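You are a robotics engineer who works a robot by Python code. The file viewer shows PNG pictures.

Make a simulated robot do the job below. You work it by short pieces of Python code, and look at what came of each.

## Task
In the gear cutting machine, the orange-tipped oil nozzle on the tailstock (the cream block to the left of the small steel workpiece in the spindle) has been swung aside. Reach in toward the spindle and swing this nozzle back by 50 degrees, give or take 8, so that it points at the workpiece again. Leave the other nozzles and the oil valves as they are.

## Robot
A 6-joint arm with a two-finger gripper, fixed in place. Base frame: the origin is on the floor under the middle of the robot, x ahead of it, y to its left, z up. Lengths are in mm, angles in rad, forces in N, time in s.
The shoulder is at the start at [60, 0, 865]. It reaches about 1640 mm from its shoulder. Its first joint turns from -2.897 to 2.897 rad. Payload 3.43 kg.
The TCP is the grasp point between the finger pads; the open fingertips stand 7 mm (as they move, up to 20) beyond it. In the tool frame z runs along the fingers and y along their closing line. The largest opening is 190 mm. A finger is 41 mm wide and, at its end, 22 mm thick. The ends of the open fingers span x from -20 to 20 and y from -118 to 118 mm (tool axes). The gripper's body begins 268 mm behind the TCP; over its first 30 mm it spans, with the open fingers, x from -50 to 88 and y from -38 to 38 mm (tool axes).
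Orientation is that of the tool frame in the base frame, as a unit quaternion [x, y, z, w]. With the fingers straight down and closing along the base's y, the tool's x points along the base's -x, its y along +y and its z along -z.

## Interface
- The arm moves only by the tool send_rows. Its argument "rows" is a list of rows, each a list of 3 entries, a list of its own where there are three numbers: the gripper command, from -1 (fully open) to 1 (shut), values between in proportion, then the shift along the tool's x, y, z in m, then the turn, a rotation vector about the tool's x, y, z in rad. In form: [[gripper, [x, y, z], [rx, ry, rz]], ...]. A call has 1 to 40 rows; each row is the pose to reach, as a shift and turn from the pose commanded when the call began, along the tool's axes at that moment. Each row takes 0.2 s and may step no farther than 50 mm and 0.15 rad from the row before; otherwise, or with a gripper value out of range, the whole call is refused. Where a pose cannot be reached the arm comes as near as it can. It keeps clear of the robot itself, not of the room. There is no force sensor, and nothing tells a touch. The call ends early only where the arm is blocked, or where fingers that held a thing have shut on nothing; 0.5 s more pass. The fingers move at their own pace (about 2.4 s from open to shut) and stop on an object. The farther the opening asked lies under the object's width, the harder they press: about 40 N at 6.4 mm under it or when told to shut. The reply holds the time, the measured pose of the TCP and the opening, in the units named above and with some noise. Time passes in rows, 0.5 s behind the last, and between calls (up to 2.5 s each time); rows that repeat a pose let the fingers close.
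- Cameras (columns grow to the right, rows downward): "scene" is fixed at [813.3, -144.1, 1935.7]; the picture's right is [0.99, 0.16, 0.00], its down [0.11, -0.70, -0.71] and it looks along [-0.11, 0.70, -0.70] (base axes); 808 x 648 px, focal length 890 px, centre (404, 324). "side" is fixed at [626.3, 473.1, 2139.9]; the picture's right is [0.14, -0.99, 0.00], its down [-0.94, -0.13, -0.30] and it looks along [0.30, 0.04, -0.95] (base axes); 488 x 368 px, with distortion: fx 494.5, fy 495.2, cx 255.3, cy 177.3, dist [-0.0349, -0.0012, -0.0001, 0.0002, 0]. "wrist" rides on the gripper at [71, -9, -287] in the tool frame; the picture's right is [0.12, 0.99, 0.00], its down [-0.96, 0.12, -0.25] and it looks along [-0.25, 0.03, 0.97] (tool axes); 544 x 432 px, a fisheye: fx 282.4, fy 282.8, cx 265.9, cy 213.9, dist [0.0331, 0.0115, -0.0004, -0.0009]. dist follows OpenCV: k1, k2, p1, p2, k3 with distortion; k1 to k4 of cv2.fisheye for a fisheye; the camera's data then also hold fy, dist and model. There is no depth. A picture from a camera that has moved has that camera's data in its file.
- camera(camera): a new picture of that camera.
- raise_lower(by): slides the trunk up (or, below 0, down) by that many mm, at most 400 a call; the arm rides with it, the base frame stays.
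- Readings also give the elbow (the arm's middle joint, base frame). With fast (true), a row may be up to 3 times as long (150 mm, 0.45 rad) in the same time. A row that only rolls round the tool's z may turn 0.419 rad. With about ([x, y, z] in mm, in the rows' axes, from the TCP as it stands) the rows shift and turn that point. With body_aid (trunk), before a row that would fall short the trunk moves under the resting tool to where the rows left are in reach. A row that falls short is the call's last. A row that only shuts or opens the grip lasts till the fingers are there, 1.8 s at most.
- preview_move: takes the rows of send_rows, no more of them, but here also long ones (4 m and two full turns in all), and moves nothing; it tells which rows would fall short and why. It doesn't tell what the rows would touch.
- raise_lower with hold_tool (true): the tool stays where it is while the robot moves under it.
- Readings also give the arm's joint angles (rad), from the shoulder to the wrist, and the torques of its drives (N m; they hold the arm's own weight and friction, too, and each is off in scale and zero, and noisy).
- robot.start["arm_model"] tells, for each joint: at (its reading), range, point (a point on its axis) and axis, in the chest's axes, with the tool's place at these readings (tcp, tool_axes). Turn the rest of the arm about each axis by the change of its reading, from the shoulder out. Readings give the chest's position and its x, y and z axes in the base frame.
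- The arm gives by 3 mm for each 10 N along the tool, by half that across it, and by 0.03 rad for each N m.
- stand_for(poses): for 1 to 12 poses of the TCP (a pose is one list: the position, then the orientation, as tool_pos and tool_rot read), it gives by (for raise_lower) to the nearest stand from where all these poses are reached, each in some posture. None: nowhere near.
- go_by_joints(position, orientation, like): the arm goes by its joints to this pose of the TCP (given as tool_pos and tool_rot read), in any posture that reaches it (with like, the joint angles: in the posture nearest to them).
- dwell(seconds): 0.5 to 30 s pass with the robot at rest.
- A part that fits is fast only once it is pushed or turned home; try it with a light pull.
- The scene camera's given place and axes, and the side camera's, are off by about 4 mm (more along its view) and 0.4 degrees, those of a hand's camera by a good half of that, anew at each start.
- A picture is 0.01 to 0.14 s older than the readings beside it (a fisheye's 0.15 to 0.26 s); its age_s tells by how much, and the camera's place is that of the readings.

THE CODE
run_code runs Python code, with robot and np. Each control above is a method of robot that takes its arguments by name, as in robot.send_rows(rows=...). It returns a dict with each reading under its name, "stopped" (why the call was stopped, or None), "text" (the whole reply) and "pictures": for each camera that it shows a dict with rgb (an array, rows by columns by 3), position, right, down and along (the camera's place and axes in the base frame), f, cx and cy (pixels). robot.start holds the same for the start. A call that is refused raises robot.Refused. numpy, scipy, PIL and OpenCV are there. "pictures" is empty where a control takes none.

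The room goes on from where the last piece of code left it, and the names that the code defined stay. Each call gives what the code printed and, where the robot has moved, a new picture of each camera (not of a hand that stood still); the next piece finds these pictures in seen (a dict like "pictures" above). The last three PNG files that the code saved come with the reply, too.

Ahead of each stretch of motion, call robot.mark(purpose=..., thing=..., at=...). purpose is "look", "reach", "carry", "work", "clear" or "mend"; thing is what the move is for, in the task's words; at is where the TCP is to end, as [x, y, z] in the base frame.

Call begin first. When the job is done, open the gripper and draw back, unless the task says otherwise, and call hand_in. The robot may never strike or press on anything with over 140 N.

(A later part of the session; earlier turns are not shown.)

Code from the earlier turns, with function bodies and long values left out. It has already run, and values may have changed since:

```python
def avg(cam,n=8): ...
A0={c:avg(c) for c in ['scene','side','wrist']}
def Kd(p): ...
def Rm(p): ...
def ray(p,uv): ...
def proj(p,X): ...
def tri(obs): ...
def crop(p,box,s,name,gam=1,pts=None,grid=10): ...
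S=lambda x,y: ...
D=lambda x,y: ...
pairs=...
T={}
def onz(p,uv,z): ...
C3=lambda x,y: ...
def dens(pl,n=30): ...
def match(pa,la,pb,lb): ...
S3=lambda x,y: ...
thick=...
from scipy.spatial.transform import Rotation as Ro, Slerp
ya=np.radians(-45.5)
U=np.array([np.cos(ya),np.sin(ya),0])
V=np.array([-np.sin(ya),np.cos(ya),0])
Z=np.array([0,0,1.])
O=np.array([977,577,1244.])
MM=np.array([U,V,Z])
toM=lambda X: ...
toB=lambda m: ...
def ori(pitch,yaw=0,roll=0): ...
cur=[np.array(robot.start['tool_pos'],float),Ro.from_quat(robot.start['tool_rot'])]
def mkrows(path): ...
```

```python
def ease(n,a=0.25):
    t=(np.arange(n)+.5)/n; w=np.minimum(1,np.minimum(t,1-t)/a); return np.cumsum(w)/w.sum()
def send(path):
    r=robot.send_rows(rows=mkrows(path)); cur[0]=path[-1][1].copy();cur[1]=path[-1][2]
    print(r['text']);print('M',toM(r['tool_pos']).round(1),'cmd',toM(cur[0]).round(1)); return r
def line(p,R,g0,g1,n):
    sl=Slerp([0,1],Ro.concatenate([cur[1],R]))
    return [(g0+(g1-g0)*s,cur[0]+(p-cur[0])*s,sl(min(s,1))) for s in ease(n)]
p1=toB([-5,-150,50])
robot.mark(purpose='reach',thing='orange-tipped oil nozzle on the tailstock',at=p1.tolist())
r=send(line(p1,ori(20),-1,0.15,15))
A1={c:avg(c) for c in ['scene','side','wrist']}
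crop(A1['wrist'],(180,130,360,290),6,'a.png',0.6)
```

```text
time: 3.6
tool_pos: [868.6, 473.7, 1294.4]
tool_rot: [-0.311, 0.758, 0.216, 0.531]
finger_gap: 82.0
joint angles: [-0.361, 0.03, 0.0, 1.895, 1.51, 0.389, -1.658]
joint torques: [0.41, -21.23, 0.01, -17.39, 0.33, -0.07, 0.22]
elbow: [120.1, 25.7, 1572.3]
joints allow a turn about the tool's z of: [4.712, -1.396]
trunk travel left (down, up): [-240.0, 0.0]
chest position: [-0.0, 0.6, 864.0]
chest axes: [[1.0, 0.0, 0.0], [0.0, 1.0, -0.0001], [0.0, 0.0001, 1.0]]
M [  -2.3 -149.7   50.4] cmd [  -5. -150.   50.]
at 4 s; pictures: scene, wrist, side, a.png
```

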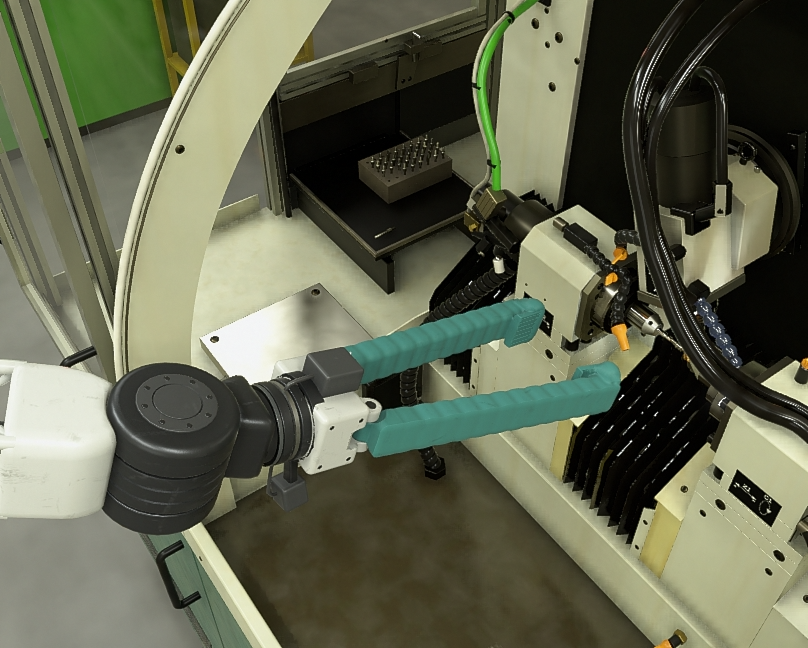

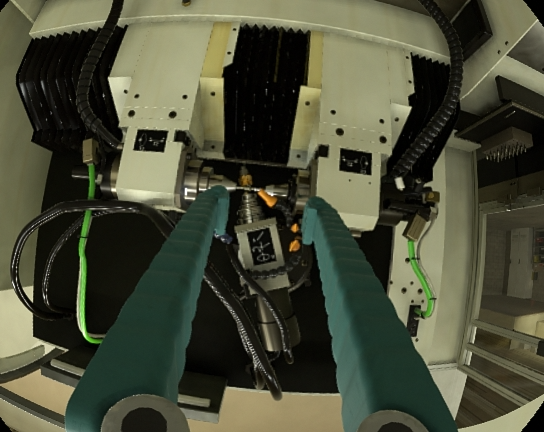

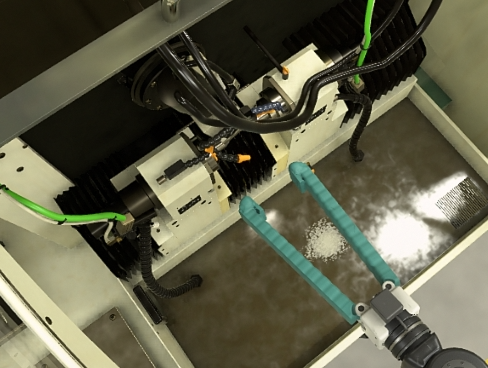

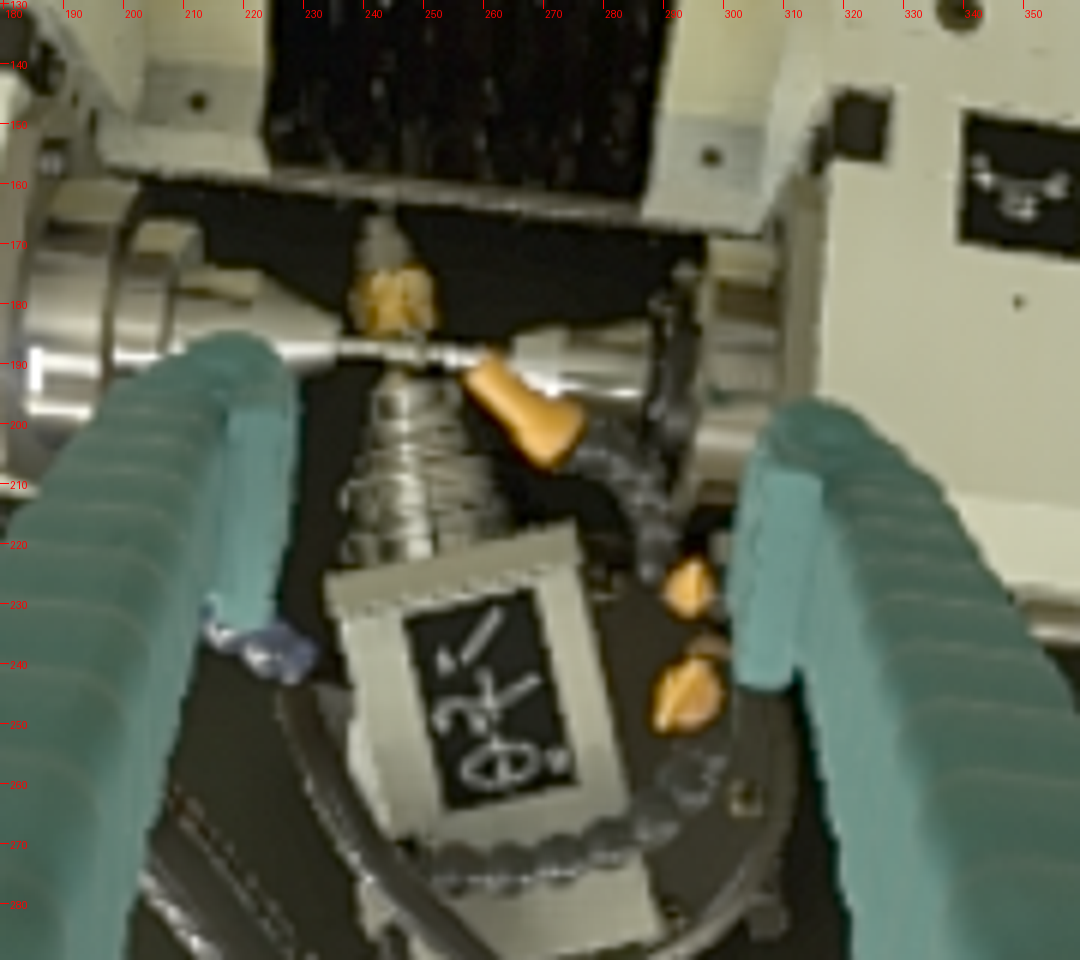

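```python
r=robot.camera(camera='wrist');print(r['text']);print({a:b for a,b in A1['wrist'].items() if a!='rgb'})
print(cur[0]+cur[1].apply([71,-9,-287]))
def avg(cam,n=12):
    ps=[robot.camera(camera=cam)['pictures'][cam] for i in range(n)]
    p=dict(ps[-1])
    for k in ['rgb','position','right','down','along']: p[k]=np.mean([np.array(q[k],float) for q in ps],0)
    return p
A1={c:avg(c) for c in ['scene','side','wrist']}
print({a:b for a,b in A1['wrist'].items() if a!='rgb'})
crop(A1['wrist'],(225,165,315,255),11,'a.png',0.5)
crop(A1['wrist'],(100,0,450,260),4,'b.png',0.7,grid=20)
crop(A1['scene'],(460,260,808,648),4,'c.png',0.7,grid=20)
```

```text
taken
{'position': array([ 662.3,  260.5, 1325.5]), 'right': array([-0.725,  0.679, -0.116]), 'down': array([-0.014,  0.153,  0.988]), 'along': array([ 0.689,  0.718, -0.101]), 'f': 282.4, 'cx': 265.9, 'cy': 213.9, 'fy': 282.8, 'dist': array([ 0.033,  0.011, -0.   , -0.001]), 'model': 'fisheye', 'age_s': 0.252}
[ 663.138  262.961 1325.442]
{'position': array([ 662.3,  260.5, 1325.5]), 'right': array([-0.725,  0.679, -0.115]), 'down': array([-0.014,  0.153,  0.988]), 'along': array([ 0.689,  0.718, -0.101]), 'f': 282.4, 'cx': 265.9, 'cy': 213.9, 'fy': 282.8, 'dist': array([ 0.033,  0.011, -0.   , -0.001]), 'model': 'fisheye', 'age_s': 0.252}
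at 4 s; pictures: a.png, b.png, c.png
```

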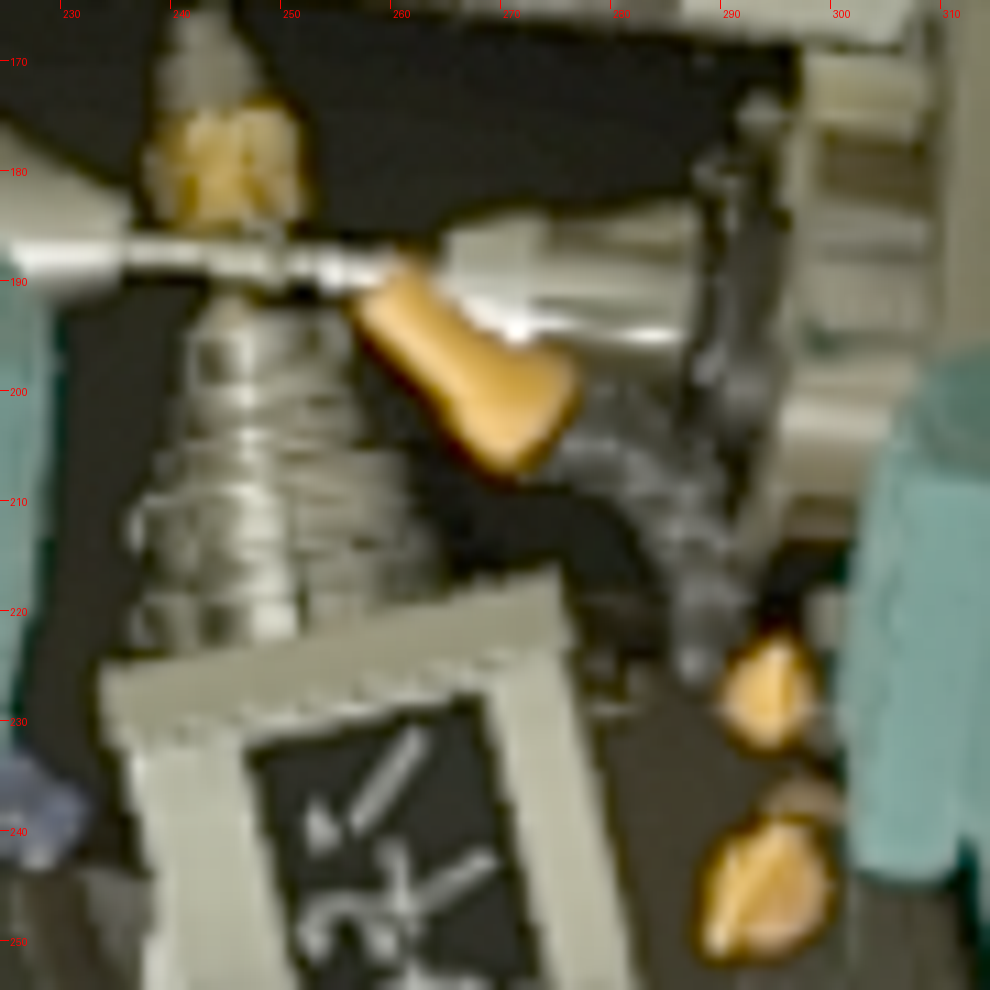

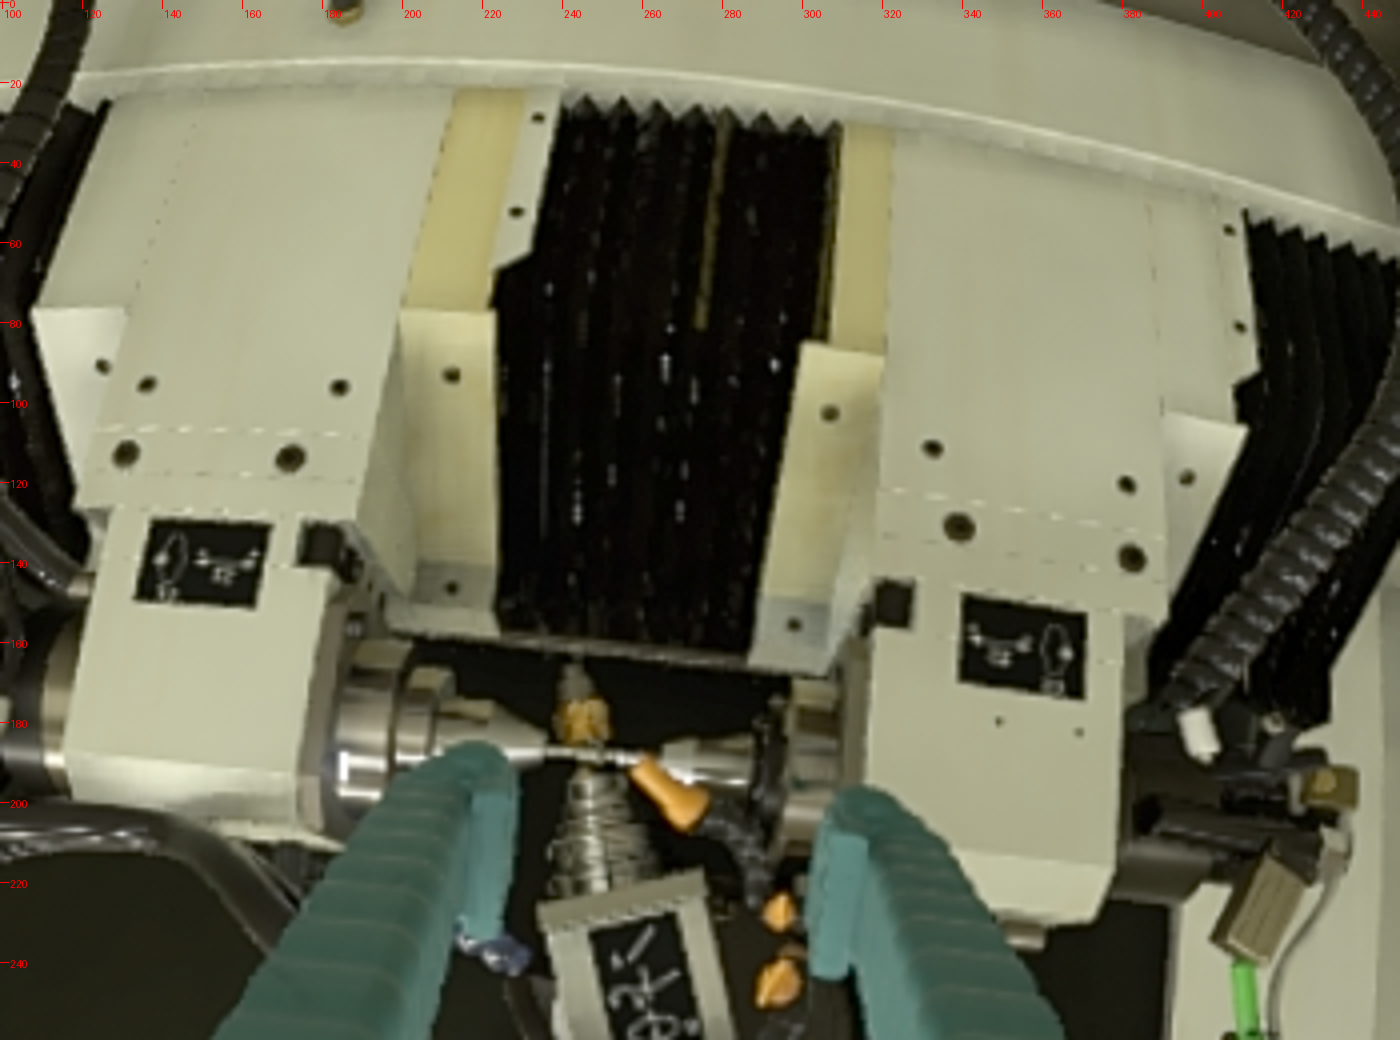

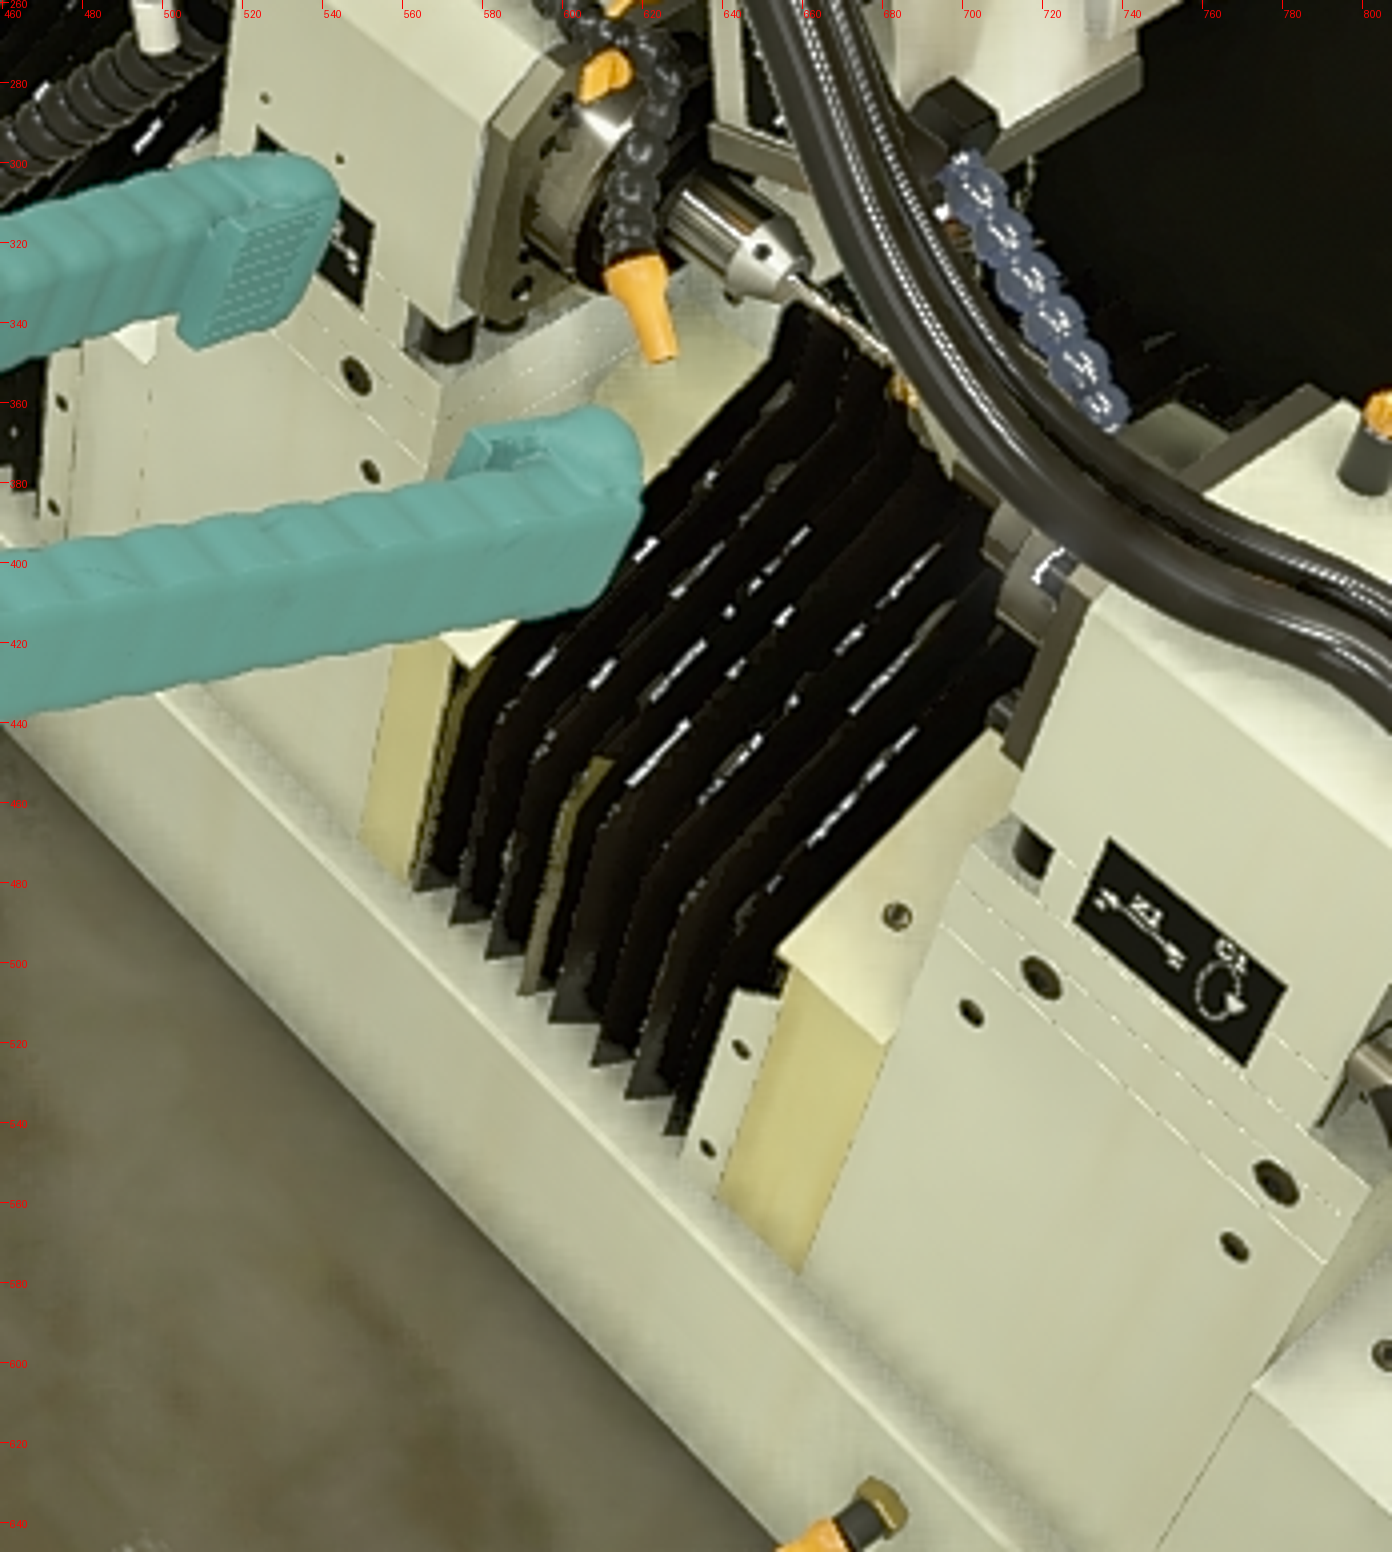

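```python
from scipy.optimize import least_squares
W4=lambda x,y:(100+x/4-.5,y/4-.5); S4=lambda x,y:(460+x/4-.5,260+y/4-.5); W11=lambda x,y:(225+x/11-.5,165+y/11-.5)
views={'sc':A0['scene'],'sd':A0['side'],'w0':A0['wrist'],'w1':A1['wrist']}
pts=[dict(sc=S3(423,1061),w1=W4(959,527),sd=C3(610,607),w0=C3(1287,944)),
dict(sc=S3(434,1133),w1=W4(933,448),sd=C3(629,608)),
dict(sc=S3(305,958),w1=W4(1132,558),sd=C3(523,670),w0=C3(1351,895)),
dict(sc=S3(303,1014),w1=W4(1127,484),sd=C3(531,678),w0=C3(1331,879)),
dict(sc=S3(532,1202),w1=W4(830,413),sd=C3(657,561)),
dict(w1=W4(1187,478),sd=C3(474,691),w0=C3(1358,857)),
dict(sc=S4(897,916),w1=W4(452,375),sd=C3(829,439)),
dict(sc=S4(1042,977),w1=W4(290,458),sd=C3(908,394),w0=C3(1043,1108)),
dict(sc=S4(971,1012),w1=W4(339,387),sd=C3(891,421),w0=C3(1048,1076)),
dict(sc=S4(1276,1183),w1=W4(126,454),sd=C3(989,338),w0=C3(975,1150)),
dict(sc=S4(1234,1246),w1=W4(147,384),sd=C3(981,357),w0=C3(971,1122)),
dict(sc=S4(741,1049),w1=W4(516,211),sd=C3(825,507)),
dict(sc=S4(708,1148),w1=W4(538,118),sd=C3(823,527)),
dict(sc=S4(265,98),w1=W4(1079,732),w0=(384+454/6-.5,290+171/6-.5)),
dict(sc=S4(340,159),w1=W4(999,721),w0=(384+392/6-.5,290+220/6-.5)),
dict(sc=(182,481),w0=C3(1185,391))]
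def refine(p,uv,r=2.5):
    g=p['rgb'].mean(2);uv=np.array(uv,float);u0=uv.copy()
    for it in range(5):
        x,y=int(round(uv[0])),int(round(uv[1]));yy,xx=np.mgrid[y-5:y+6,x-5:x+6];w=g[y-5:y+6,x-5:x+6]
        m=np.clip(np.percentile(w,70)*0.92-w,0,None)*np.exp(-((xx-uv[0])**2+(yy-uv[1])**2)/(2*r*r))
        uv=np.array([(m*xx).sum(),(m*yy).sum()])/m.sum()
    return uv if np.linalg.norm(uv-u0)<0.8 else u0
pts=[{k:refine(views[k],v) for k,v in q.items()} for q in pts]
def corr(p,c):
    q=dict(p);R=Rm(p);u_,s_,v_=np.linalg.svd(R);R=u_@v_
    q['position']=p['position']+R.T@c[:3];R2=Ro.from_rotvec(c[3:6]).as_matrix()@R
    q['right'],q['down'],q['along']=R2;return q
ci={'sc':0,'sd':1,'w0':2,'w1':2}
X0=np.array([tri([(views[k],v) for k,v in q.items()])[0] for q in pts])
sig=np.array([[3,3,5]+[.005]*3,[3,3,5]+[.005]*3,[1.7,1.7,3]+[.003]*3,[.5]*3+[.002]*3])
def res(x):
    c=x[:24].reshape(4,6)*sig;X=x[24:].reshape(-1,3);vs={k:corr(views[k],c[ci[k]]+(c[3] if k=='w0' else 0)) for k in views}
    return np.concatenate([x[:24]]+[(proj(vs[k],X[i])[0]-v)/0.3 for i,q in enumerate(pts) for k,v in q.items()])
s=least_squares(res,np.r_[np.zeros(24),X0.ravel()],loss='soft_l1',f_scale=2)
CC=s.x[:24].reshape(4,6)*sig;print(s.x[:24].reshape(4,6),np.sqrt(np.mean(s.fun[24:]**2))*.3,np.abs(s.fun[24:]).max()*.3)
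print(toM(s.x[24:].reshape(-1,3)).round(1))
fix=lambda A:{'scene':corr(A['scene'],CC[0]),'side':corr(A['side'],CC[1]),'wrist':corr(A['wrist'],CC[2])}
B1=fix(A1);B0=fix(A0)
ww={'tip':W11(385,285),'tipbase':W11(540,420),'valve1':W11(770,695),'valve2':W11(772,890),'cone':W11(440,275)}
for k,(a,b) in pairs.items():
    ob=[(B1['scene'],a),(B1['side'],b)]+([(B1['wrist'],ww[k])] if k in ww else [])
    X,e=tri(ob);T[k]=X;print(k,toM(X).round(1),e)
tp=np.array([868.6,473.7,1294.4]);tR=Ro.from_quat([-0.311, 0.758, 0.216, 0.531])
fp=tp+tR.apply([[x,y,z] for x in(-20,20) for y in (-41,41) for z in (-12,0,12)])
crop(B1['scene'],(480,280,650,430),6,'a.png',0.8,pts=fp)
crop(B1['side'],(220,145,330,245),9,'b.png',0.8,pts=fp)
crop(B1['wrist'],(190,170,340,260),7,'c.png',0.6,pts=fp)
```

```text
[[ 0.194 -0.294 -0.834  0.503  0.328  1.696]
 [-0.371  0.362 -1.72   0.458  0.45   0.956]
 [ 0.738  0.318 -2.036  0.081  0.874 -0.327]
 [ 0.535  0.181  0.248  0.67  -1.044  0.726]] 0.16914986962424336 0.9104342242729899
[[-107.4  -46.5 -102.2]
 [ -94.8  -46.4 -134.9]
 [-181.1  -47.9 -101.7]
 [-179.8  -46.7 -135.7]
 [ -55.7  -23.5 -155.7]
 [-219.4  -25.2 -157. ]
 [ 106.4  -22.6 -154.1]
 [ 160.3  -43.6 -100.7]
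 [ 146.8  -44.  -133.9]
 [ 235.3  -43.7  -99. ]
 [ 234.3  -43.1 -132.5]
 [  87.9  -46.2 -226.4]
 [  88.1  -45.7 -282.3]
 [-160.3  -48.1  -25.6]
 [-127.1  -47.8  -25.2]
 [-339.2 -465.4 -302.7]]
tip [  7.1 -58.6  11.5] [1.2, 1.5, 1.4]
tipbase [-15.  -49.9  24. ] [0.7, 0.4, 1.1]
valve1 [-52.2 -29.2  55.4] [0.1, 0.7, 0.6]
valve1end [-51.8 -38.3  52.7] [0.1, 0.1]
valve2 [-54.8 -24.9  83.1] [2.6, 2.3, 2.3]
blockTBR [-106.6   -0.6   59.3] [0.3, 0.3]
blockTBL [-142.8   -1.7   58.6] [0.6, 0.6]
hosebase [-105.9  -11.3   51.1] [0.7, 0.7]
steel [-155.9  -11.1   53.7] [0.4, 0.4]
cornerTF [-78.  -23.8  41.2] [1.8, 1.8]
cornerF2 [-75.8 -46.   27.4] [1.2, 1.2]
hl1 [-34.2 -36.9  42.3] [2.3, 2.3]
hl2 [-26.5 -45.1  39.5] [1.3, 1.3]
cone [-2.7  2.3 -3.2] [1.8, 2.7, 1.3]
at 4 s; pictures: a.png, b.png, c.png
```

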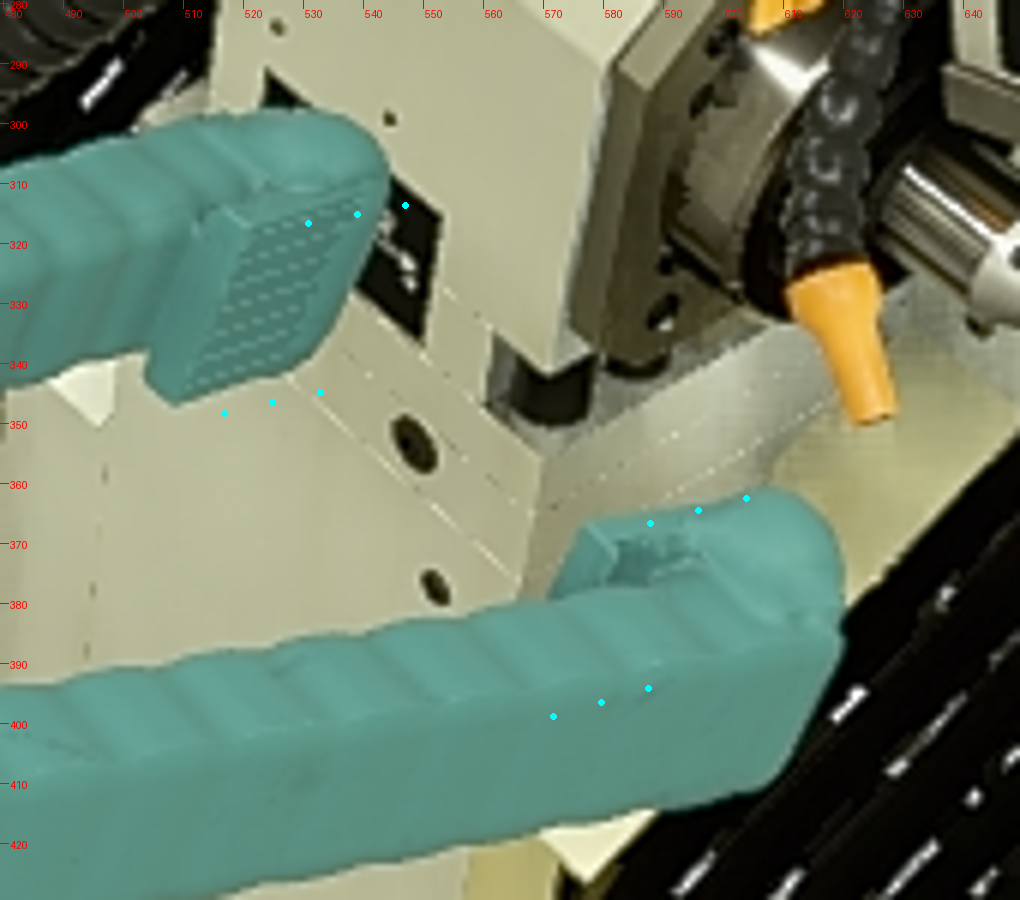

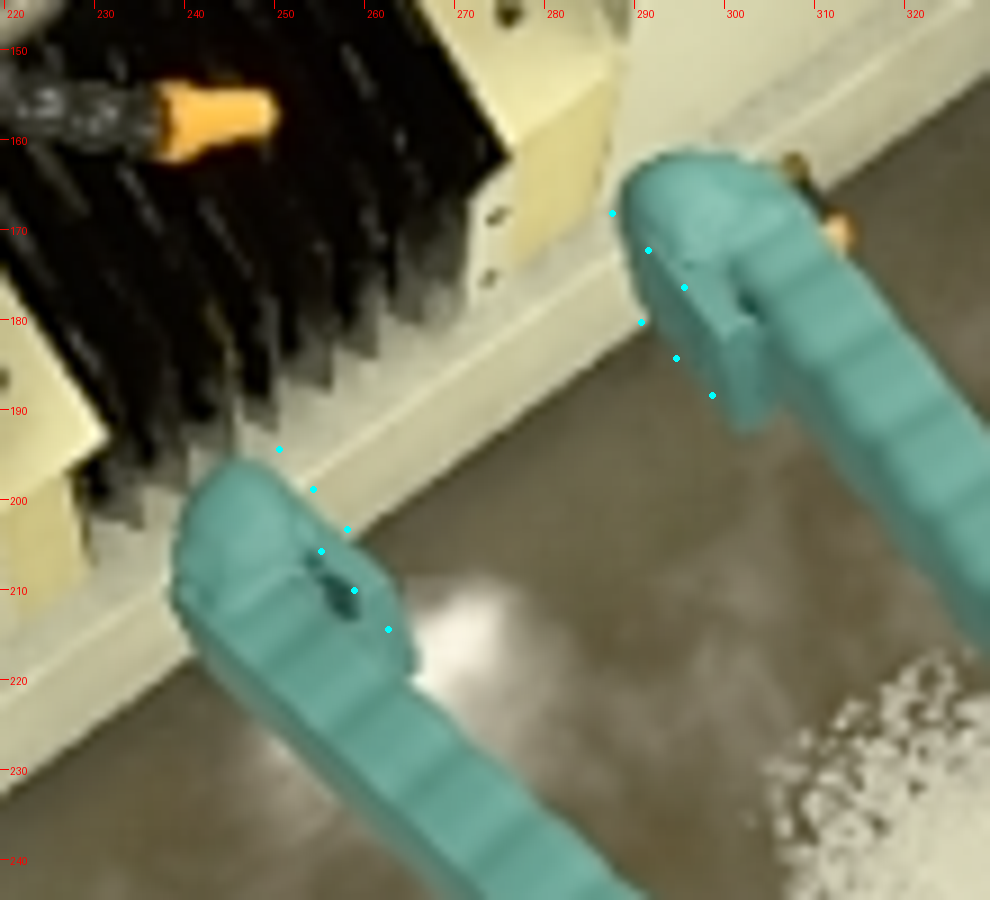

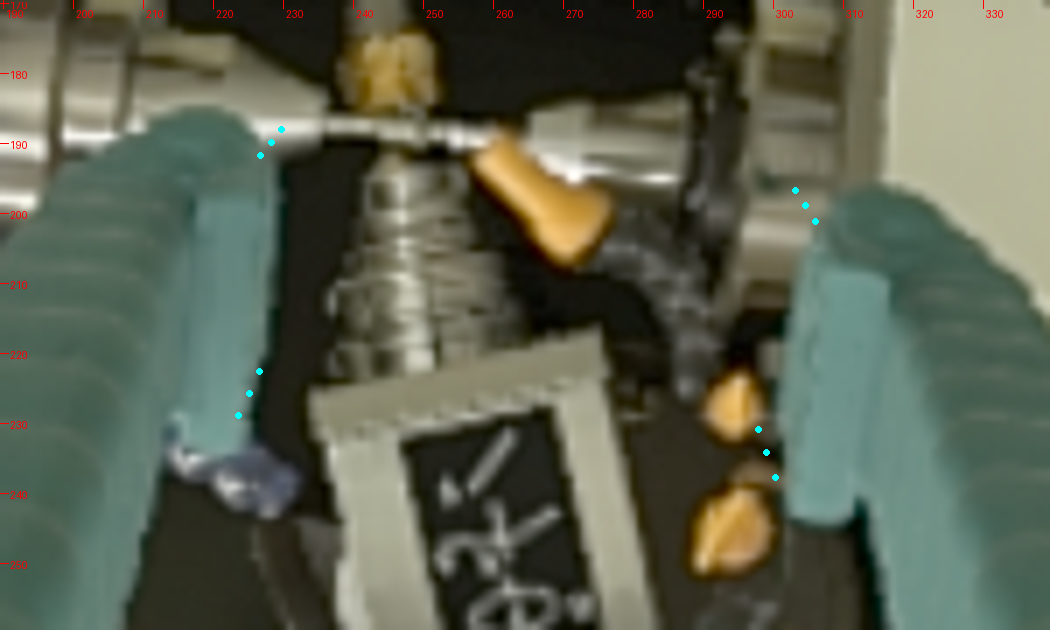

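```python
def matchM(pa,la,pb,lb):
    lb=dens(lb);out=[]
    for a in la:
        r=[tri([(pa,a),(pb,b)]) for b in lb]
        i=np.argmin([e[0] for X,e in r]);out.append(r[i][0]);print(np.round(a,1),lb[i].round(1),toM(r[i][0]).round(1),r[i][1])
    return np.array(out)
print('hose')
hose=matchM(B1['scene'],[S(*q) for q in [(535,480),(565,525),(555,580),(528,650),(512,720),(510,790),(517,855)]],B1['wrist'],[W11(*q) for q in [(500,385),(540,420),(600,440),(650,470),(690,530),(708,590),(712,650),(735,690),(800,700)]])
print('hose side')
hose2=matchM(B1['side'],[D(*q) for q in [(650,380),(690,395),(750,420),(810,432),(880,435)]],B1['wrist'],[W11(*q) for q in [(500,385),(540,420),(600,440),(650,470),(690,530),(708,590),(712,650),(735,690),(800,700)]])
print('thick')
th=matchM(B1['scene'],[S3(*q) for q in [(690,580),(730,760),(780,900),(850,1040),(930,1140),(1040,1220)]],B1['wrist'],[(100,205),(135,208),(155,217),(172,236),(210,275),(235,310),(255,345),(275,385)])
for n,ob in {'headcornerlow':[(B1['scene'],S(648,660)),(B1['wrist'],W11(558,567))],'headcornerup':[(B1['scene'],S(646,600)),(B1['wrist'],W11(575,640))]}.items():
    X,e=tri(ob);print(n,toM(X).round(1),e)
def onv(p,uv,v):
    o,d=ray(p,uv);return o+d*(v-toM(o)[1])/(d@V)
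for q in [(125,250),(200,255),(265,260),(310,265),(440,275)]: print(q,toM(onv(B1['wrist'],W11(*q),2)).round(1))
wp=onv(B1['wrist'],W11(265,260),2)
allp=np.vstack([hose,hose2,[wp]])
crop(B1['scene'],(585,240,705,370),8,'a.png',0.5,pts=allp)
crop(B1['side'],(190,115,270,180),13,'b.png',0.5,pts=allp)
```

```text
hose
[620.9 273.1] [293.4 227.5] [-52.8 -15.6  54.4] [0.0, 0.0]
[625.2 279.5] [289.4 224. ] [-46.2 -14.5  49.4] [0.0, 0.0]
[623.8 287.4] [288.9 218.1] [-44.1 -16.6  40.7] [0.0, 0.0]
[619.9 297.4] [287.2 212.7] [-39.8 -24.9  33.4] [0.0, 0.0]
[617.6 307.4] [284.1 208. ] [-33.5 -33.2  27.9] [0.0, 0.0]
[617.4 317.4] [278.9 204.4] [-24.5 -41.7  24.8] [0.0, 0.0]
[618.4 326.6] [272.7 201.9] [-14.6 -49.6  23.3] [0.0, 0.0]
hose side
[214.5 152.5] [291.  226.6] [-47.7 -25.6  54. ] [0.0, 0.0]
[218.5 154. ] [287.7 214.4] [-40.7 -26.2  36.1] [0.0, 0.0]
[224.5 156.5] [284.  207.8] [-33.2 -34.1  27.8] [0.0, 0.0]
[230.5 157.7] [279.2 204.6] [-25.  -41.9  24.9] [0.0, 0.0]
[237.5 158. ] [272.6 201.8] [-14.4 -49.7  23.1] [0.0, 0.0]
thick
[637.5 192.8] [252.2 340.2] [ -7.3 -79.9 216.4] [0.0, 0.0]
[650.8 252.8] [231.6 305.2] [ 24.9 -83.1 170.1] [0.2, 0.2]
[667.5 299.5] [211.7 277.4] [ 55.2 -83.7 136.2] [0.4, 0.4]
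[690.8 346.2] [186.4 250.8] [ 92.7 -83.6 106.1] [0.0, 0.0]
[717.5 379.5] [167.9 231.4] [124.2 -75.3  84. ] [0.0, 0.0]
[754.2 406.2] [152.9 216.1] [156.8 -55.7  64.9] [0.1, 0.1]
headcornerlow [-22.8 -17.6  40.2] [0.3, 0.3]
headcornerup [-26.2 -17.2  50.1] [0.2, 0.2]
(125, 250) [45.6  2.  -1.2]
(200, 255) [34.4  2.  -1.8]
(265, 260) [24.7  2.  -2.2]
(310, 265) [17.9  2.  -2.2]
(440, 275) [-1.4  2.  -3. ]
at 4 s; pictures: a.png, b.png
```

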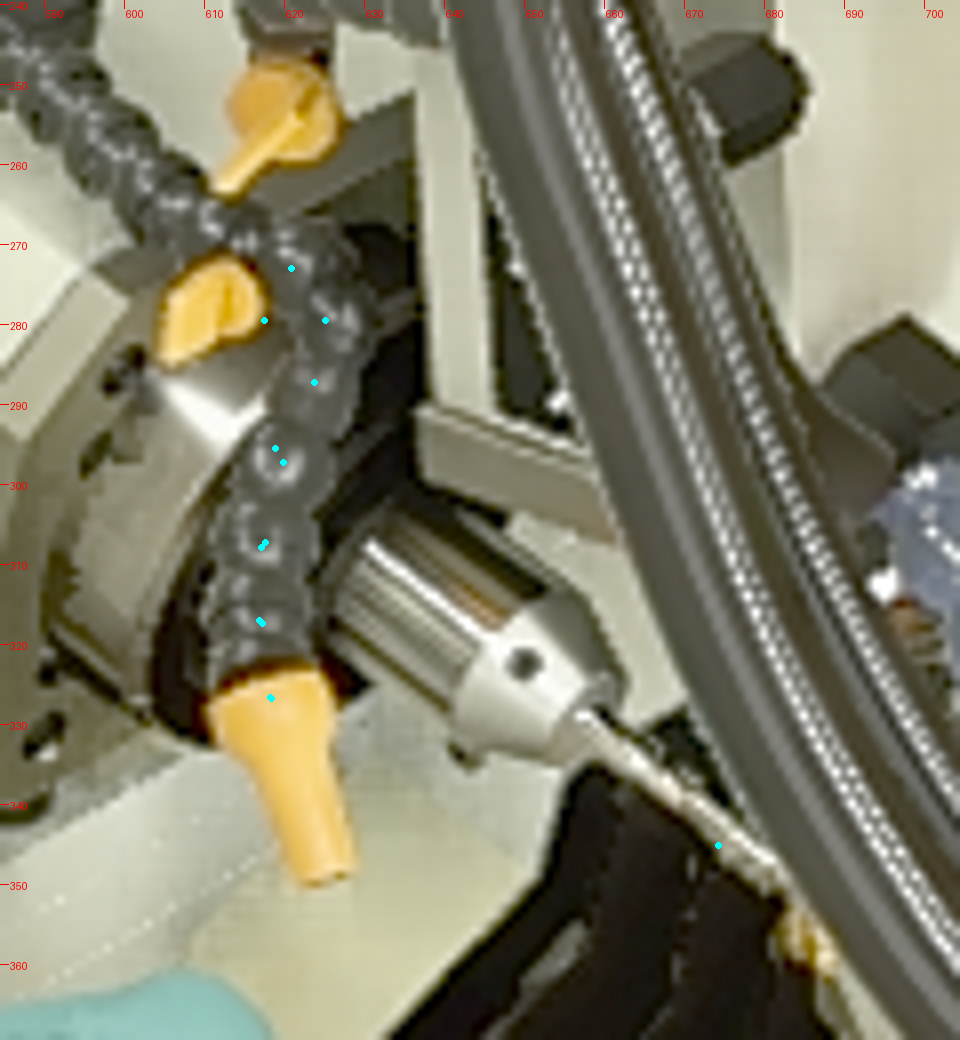

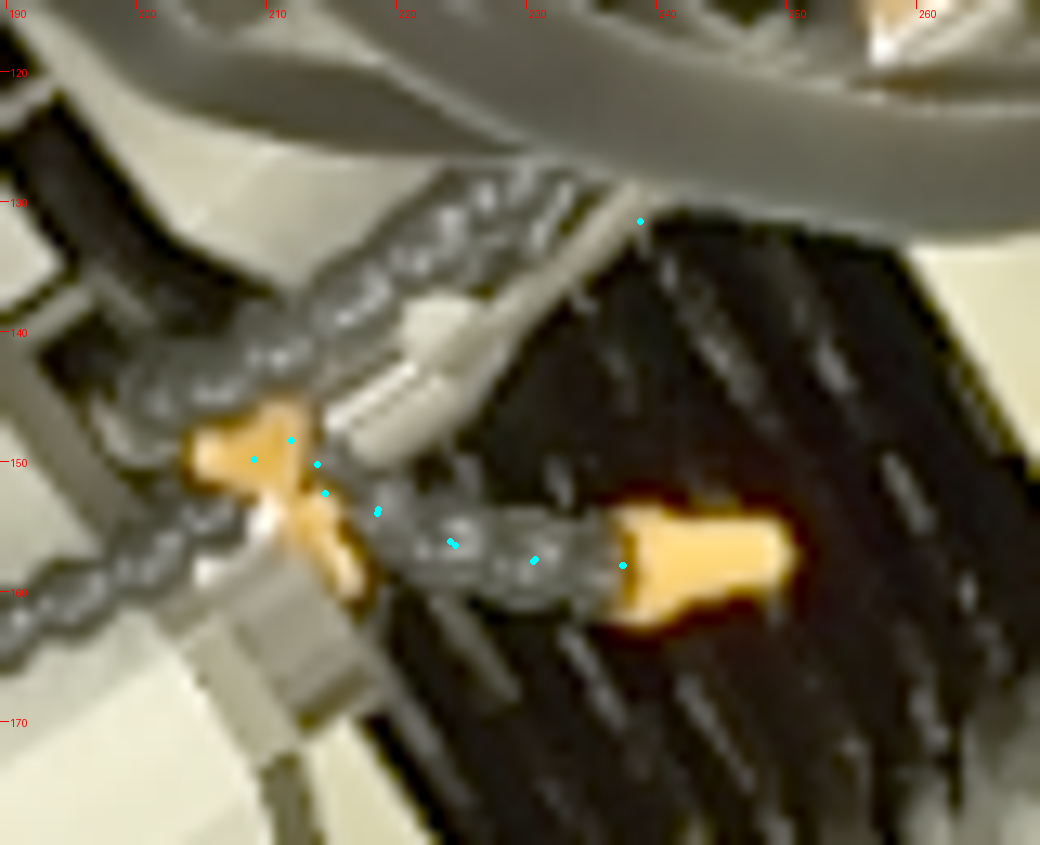

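```python
p2=toB([-5,-88,20])
robot.mark(purpose='reach',thing='orange-tipped oil nozzle on the tailstock',at=p2.tolist())
path=[(1,p,R) for g,p,R in line(p2,ori(20),1,1,7)]
r=send(path)
A2={c:avg(c) for c in ['scene','side','wrist']};B2=fix(A2)
tp=np.array(r['tool_pos']);tR=Ro.from_quat(r['tool_rot'])
fp=tp+tR.apply([[x,y,z] for x in(-20,) for y in (-22,0,22) for z in (0,10,20)])
crop(B2['scene'],(550,260,680,400),7,'a.png',0.7,pts=fp)
crop(B2['side'],(200,130,290,210),11,'b.png',0.7,pts=fp)
crop(B2['wrist'],(210,160,330,270),8,'c.png',0.6)
```

```text
time: 5.5
tool_pos: [912.5, 518.3, 1266.5]
tool_rot: [-0.311, 0.758, 0.217, 0.531]
finger_gap: 0.1
joint angles: [-0.403, 0.12, 0.0, 1.847, 1.639, 0.349, -1.775]
joint torques: [0.3, -26.35, -0.51, -16.52, 0.25, 0.08, 0.14]
elbow: [180.1, 51.8, 1562.1]
joints allow a turn about the tool's z of: [4.712, -1.222]
trunk travel left (down, up): [-240.0, 0.0]
chest position: [-0.0, 0.6, 864.0]
chest axes: [[1.0, 0.0, 0.0], [0.0, 1.0, -0.0001], [0.0, 0.0001, 1.0]]
M [ -3.3 -87.1  22.5] cmd [ -5. -88.  20.]
at 5 s; pictures: scene, wrist, side, a.png, b.png, c.png
```

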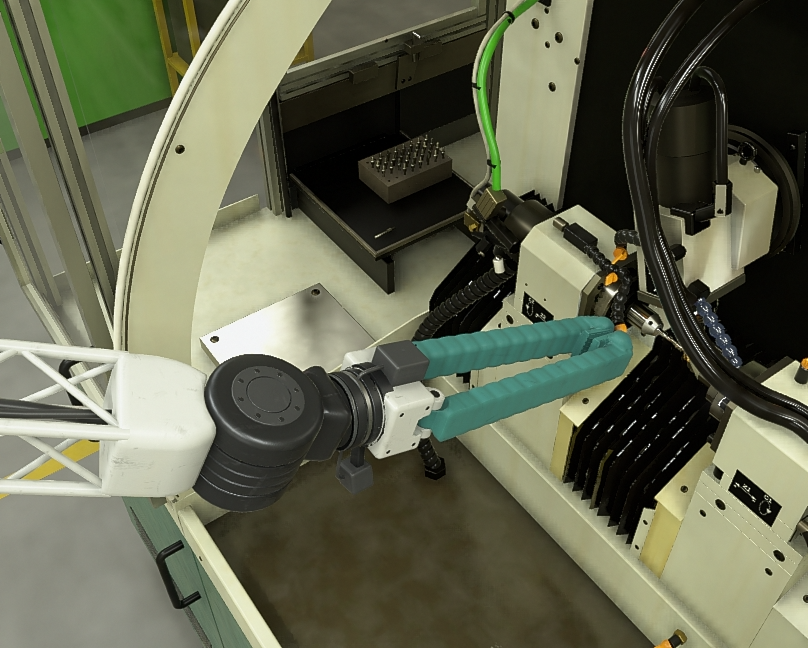

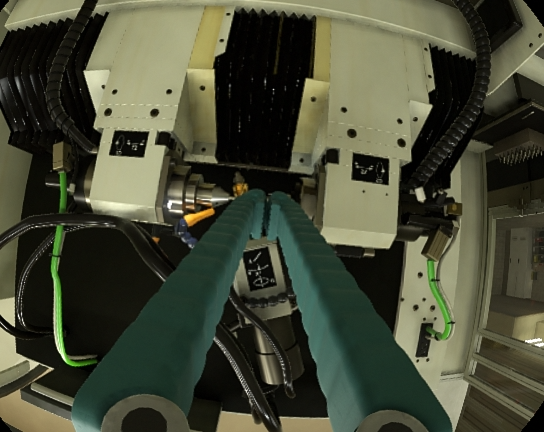

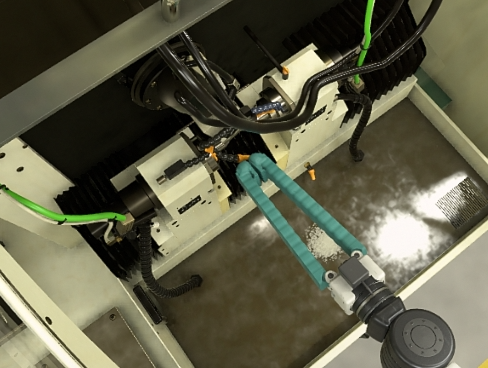

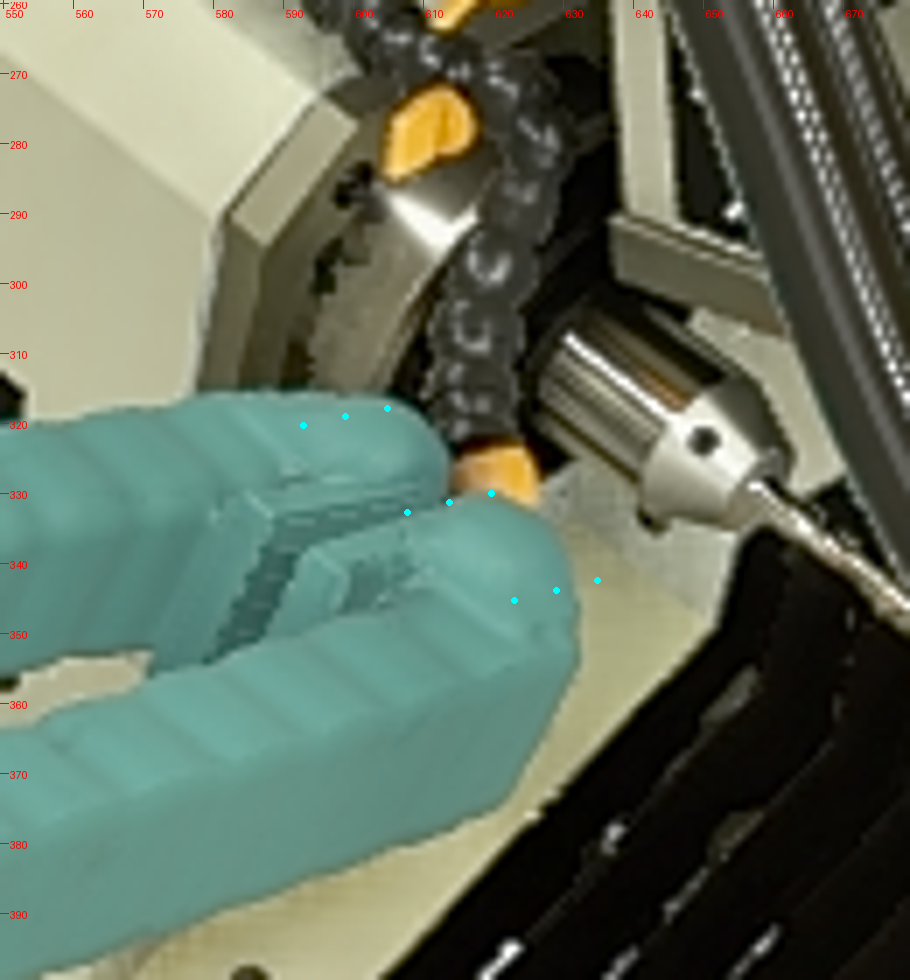

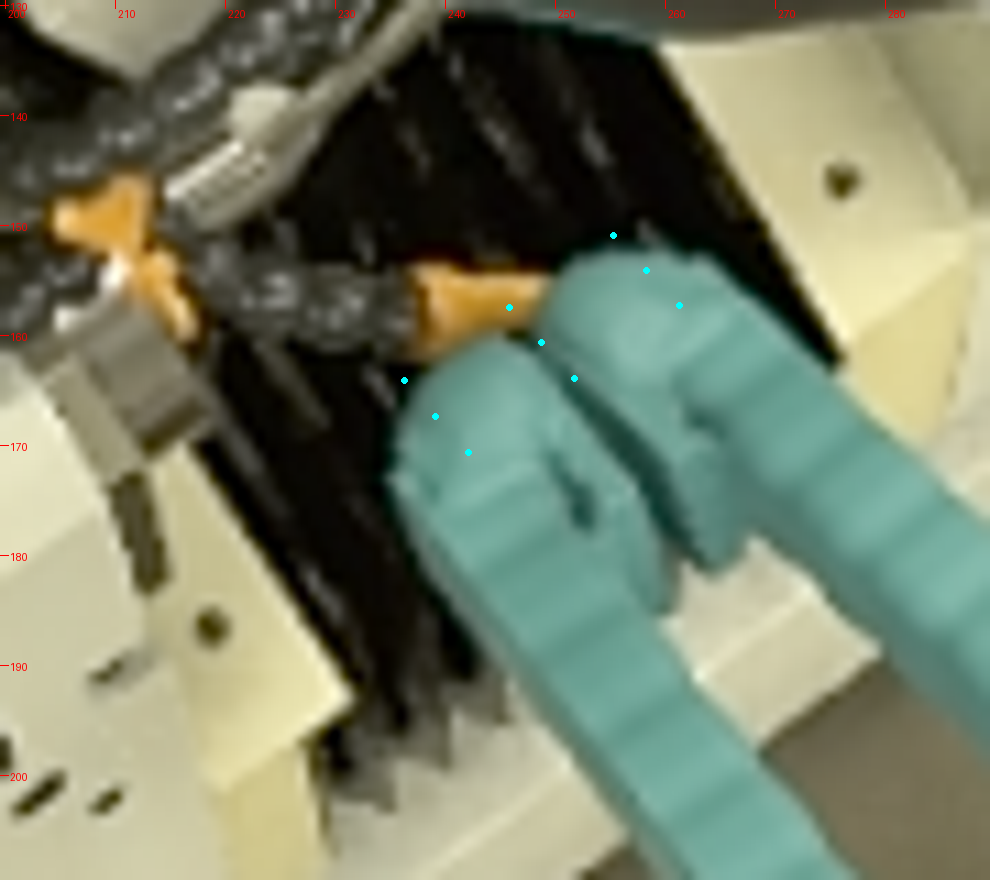

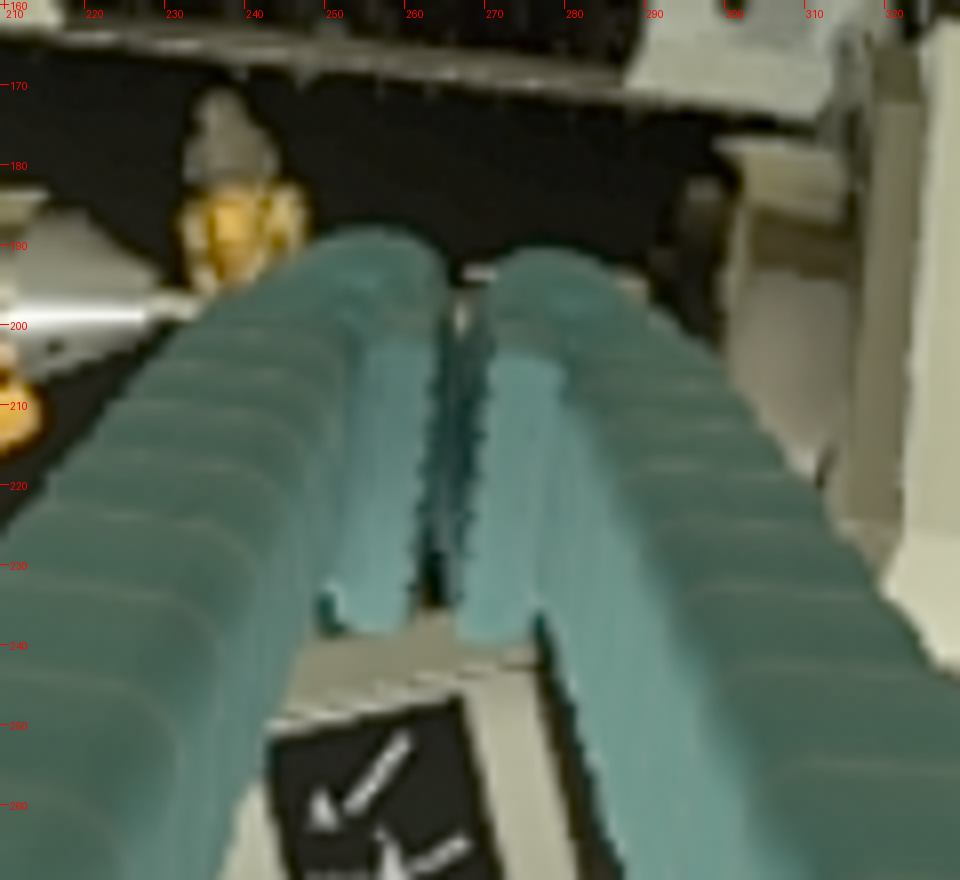

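```python
cl=np.array([[-40,-25.5,34,7],[-33.3,-33.6,27.9,7.3],[-24.7,-41.8,24.8,7.3],[-14.6,-49.7,23.3,8.2],[-10.5,-51.4,21,7.5],[-6,-53.2,18.6,5.2],[5,-57.8,12.6,4]])
sph=dens(cl,6)
def swing(X,th,piv=np.array([-45,-16,0.])): return Ro.from_rotvec([0,0,np.radians(th)]).apply(X-piv)+piv
fl=np.array([[x,y,9.5] for x in np.linspace(-13,13,14) for y in (-11,11)]);flM=ori(20).apply(fl)@MM.T
def vfor(th,u,z,piv=np.array([-45,-16,0.])):
    c=swing(sph[:,:3],th,piv)
    for v in np.arange(-95,-10,0.1):
        d=np.linalg.norm((flM+[u,v,z])[:,None]-c[None],axis=2)-9.5-sph[:,3]
        if d.min()<0:
            i,j=np.unravel_index(d.argmin(),d.shape);return round(v,1),fl[i],c[j].round(1)
for th,u in [(0,-7),(10,-2),(20,2),(30,6),(40,9),(50,11),(58,11)]: print(th,u,vfor(th,u,20.5))
way=[(-7.5,-84,19),(-8,-79.5,19),(-6,-75,19),(-3.5,-70,19),(-1,-65,19),(1.5,-60,19),(3.5,-56,19),(4.5,-53.5,19)]
robot.mark(purpose='work',thing='orange-tipped oil nozzle on the tailstock',at=toB(way[-1]).tolist())
r=send([(1,toB(w),ori(20)) for w in way])
A3={c:avg(c) for c in ['scene','side','wrist']};B3=fix(A3)
pp=toB(swing(cl[:,:3],30))
crop(B3['scene'],(580,240,700,380),7,'a.png',0.55,pts=pp)
crop(B3['side'],(195,115,275,185),13,'b.png',0.55,pts=pp)
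```

```text
0 -7 (np.float64(-79.3), array([  1. , -11. ,   9.5]), array([  5. , -57.8,  12.6]))
10 -2 (np.float64(-73.4), array([-13. ,  11. ,   9.5]), array([ -9.2, -43.9,  23.3]))
20 2 (np.float64(-66.7), array([-13. ,  11. ,   9.5]), array([ -4.9, -37.3,  23.3]))
30 6 (np.float64(-59.6), array([-13. ,  11. ,   9.5]), array([ -1.8, -30. ,  23.3]))
40 9 (np.float64(-52.2), array([-13. ,  11. ,   9.5]), array([ -2.6, -22.4,  23.6]))
50 11 (np.float64(-44.6), array([-13. ,  11. ,   9.5]), array([ -2.2, -14.9,  23.6]))
58 11 (np.float64(-38.8), array([-13. ,  11. ,   9.5]), array([-5.1, -9.8, 23.9]))
time: 7.3
tool_pos: [941.1, 535.7, 1264.7]
tool_rot: [-0.311, 0.758, 0.218, 0.531]
finger_gap: 0.1
joint angles: [-0.41, 0.168, 0.0, 1.787, 1.609, 0.344, -1.742]
joint torques: [-0.74, -28.19, 0.36, -16.84, 0.03, 0.04, 0.34]
elbow: [209.7, 67.2, 1557.4]
joints allow a turn about the tool's z of: [4.712, -1.222]
trunk travel left (down, up): [-240.0, 0.0]
chest position: [0.1, 0.6, 864.0]
chest axes: [[1.0, 0.0002, -0.0001], [-0.0002, 1.0, -0.0001], [0.0001, 0.0001, 1.0]]
M [  4.3 -54.6  20.7] cmd [  4.5 -53.5  19. ]
at 7 s; pictures: scene, wrist, side, a.png, b.png
```

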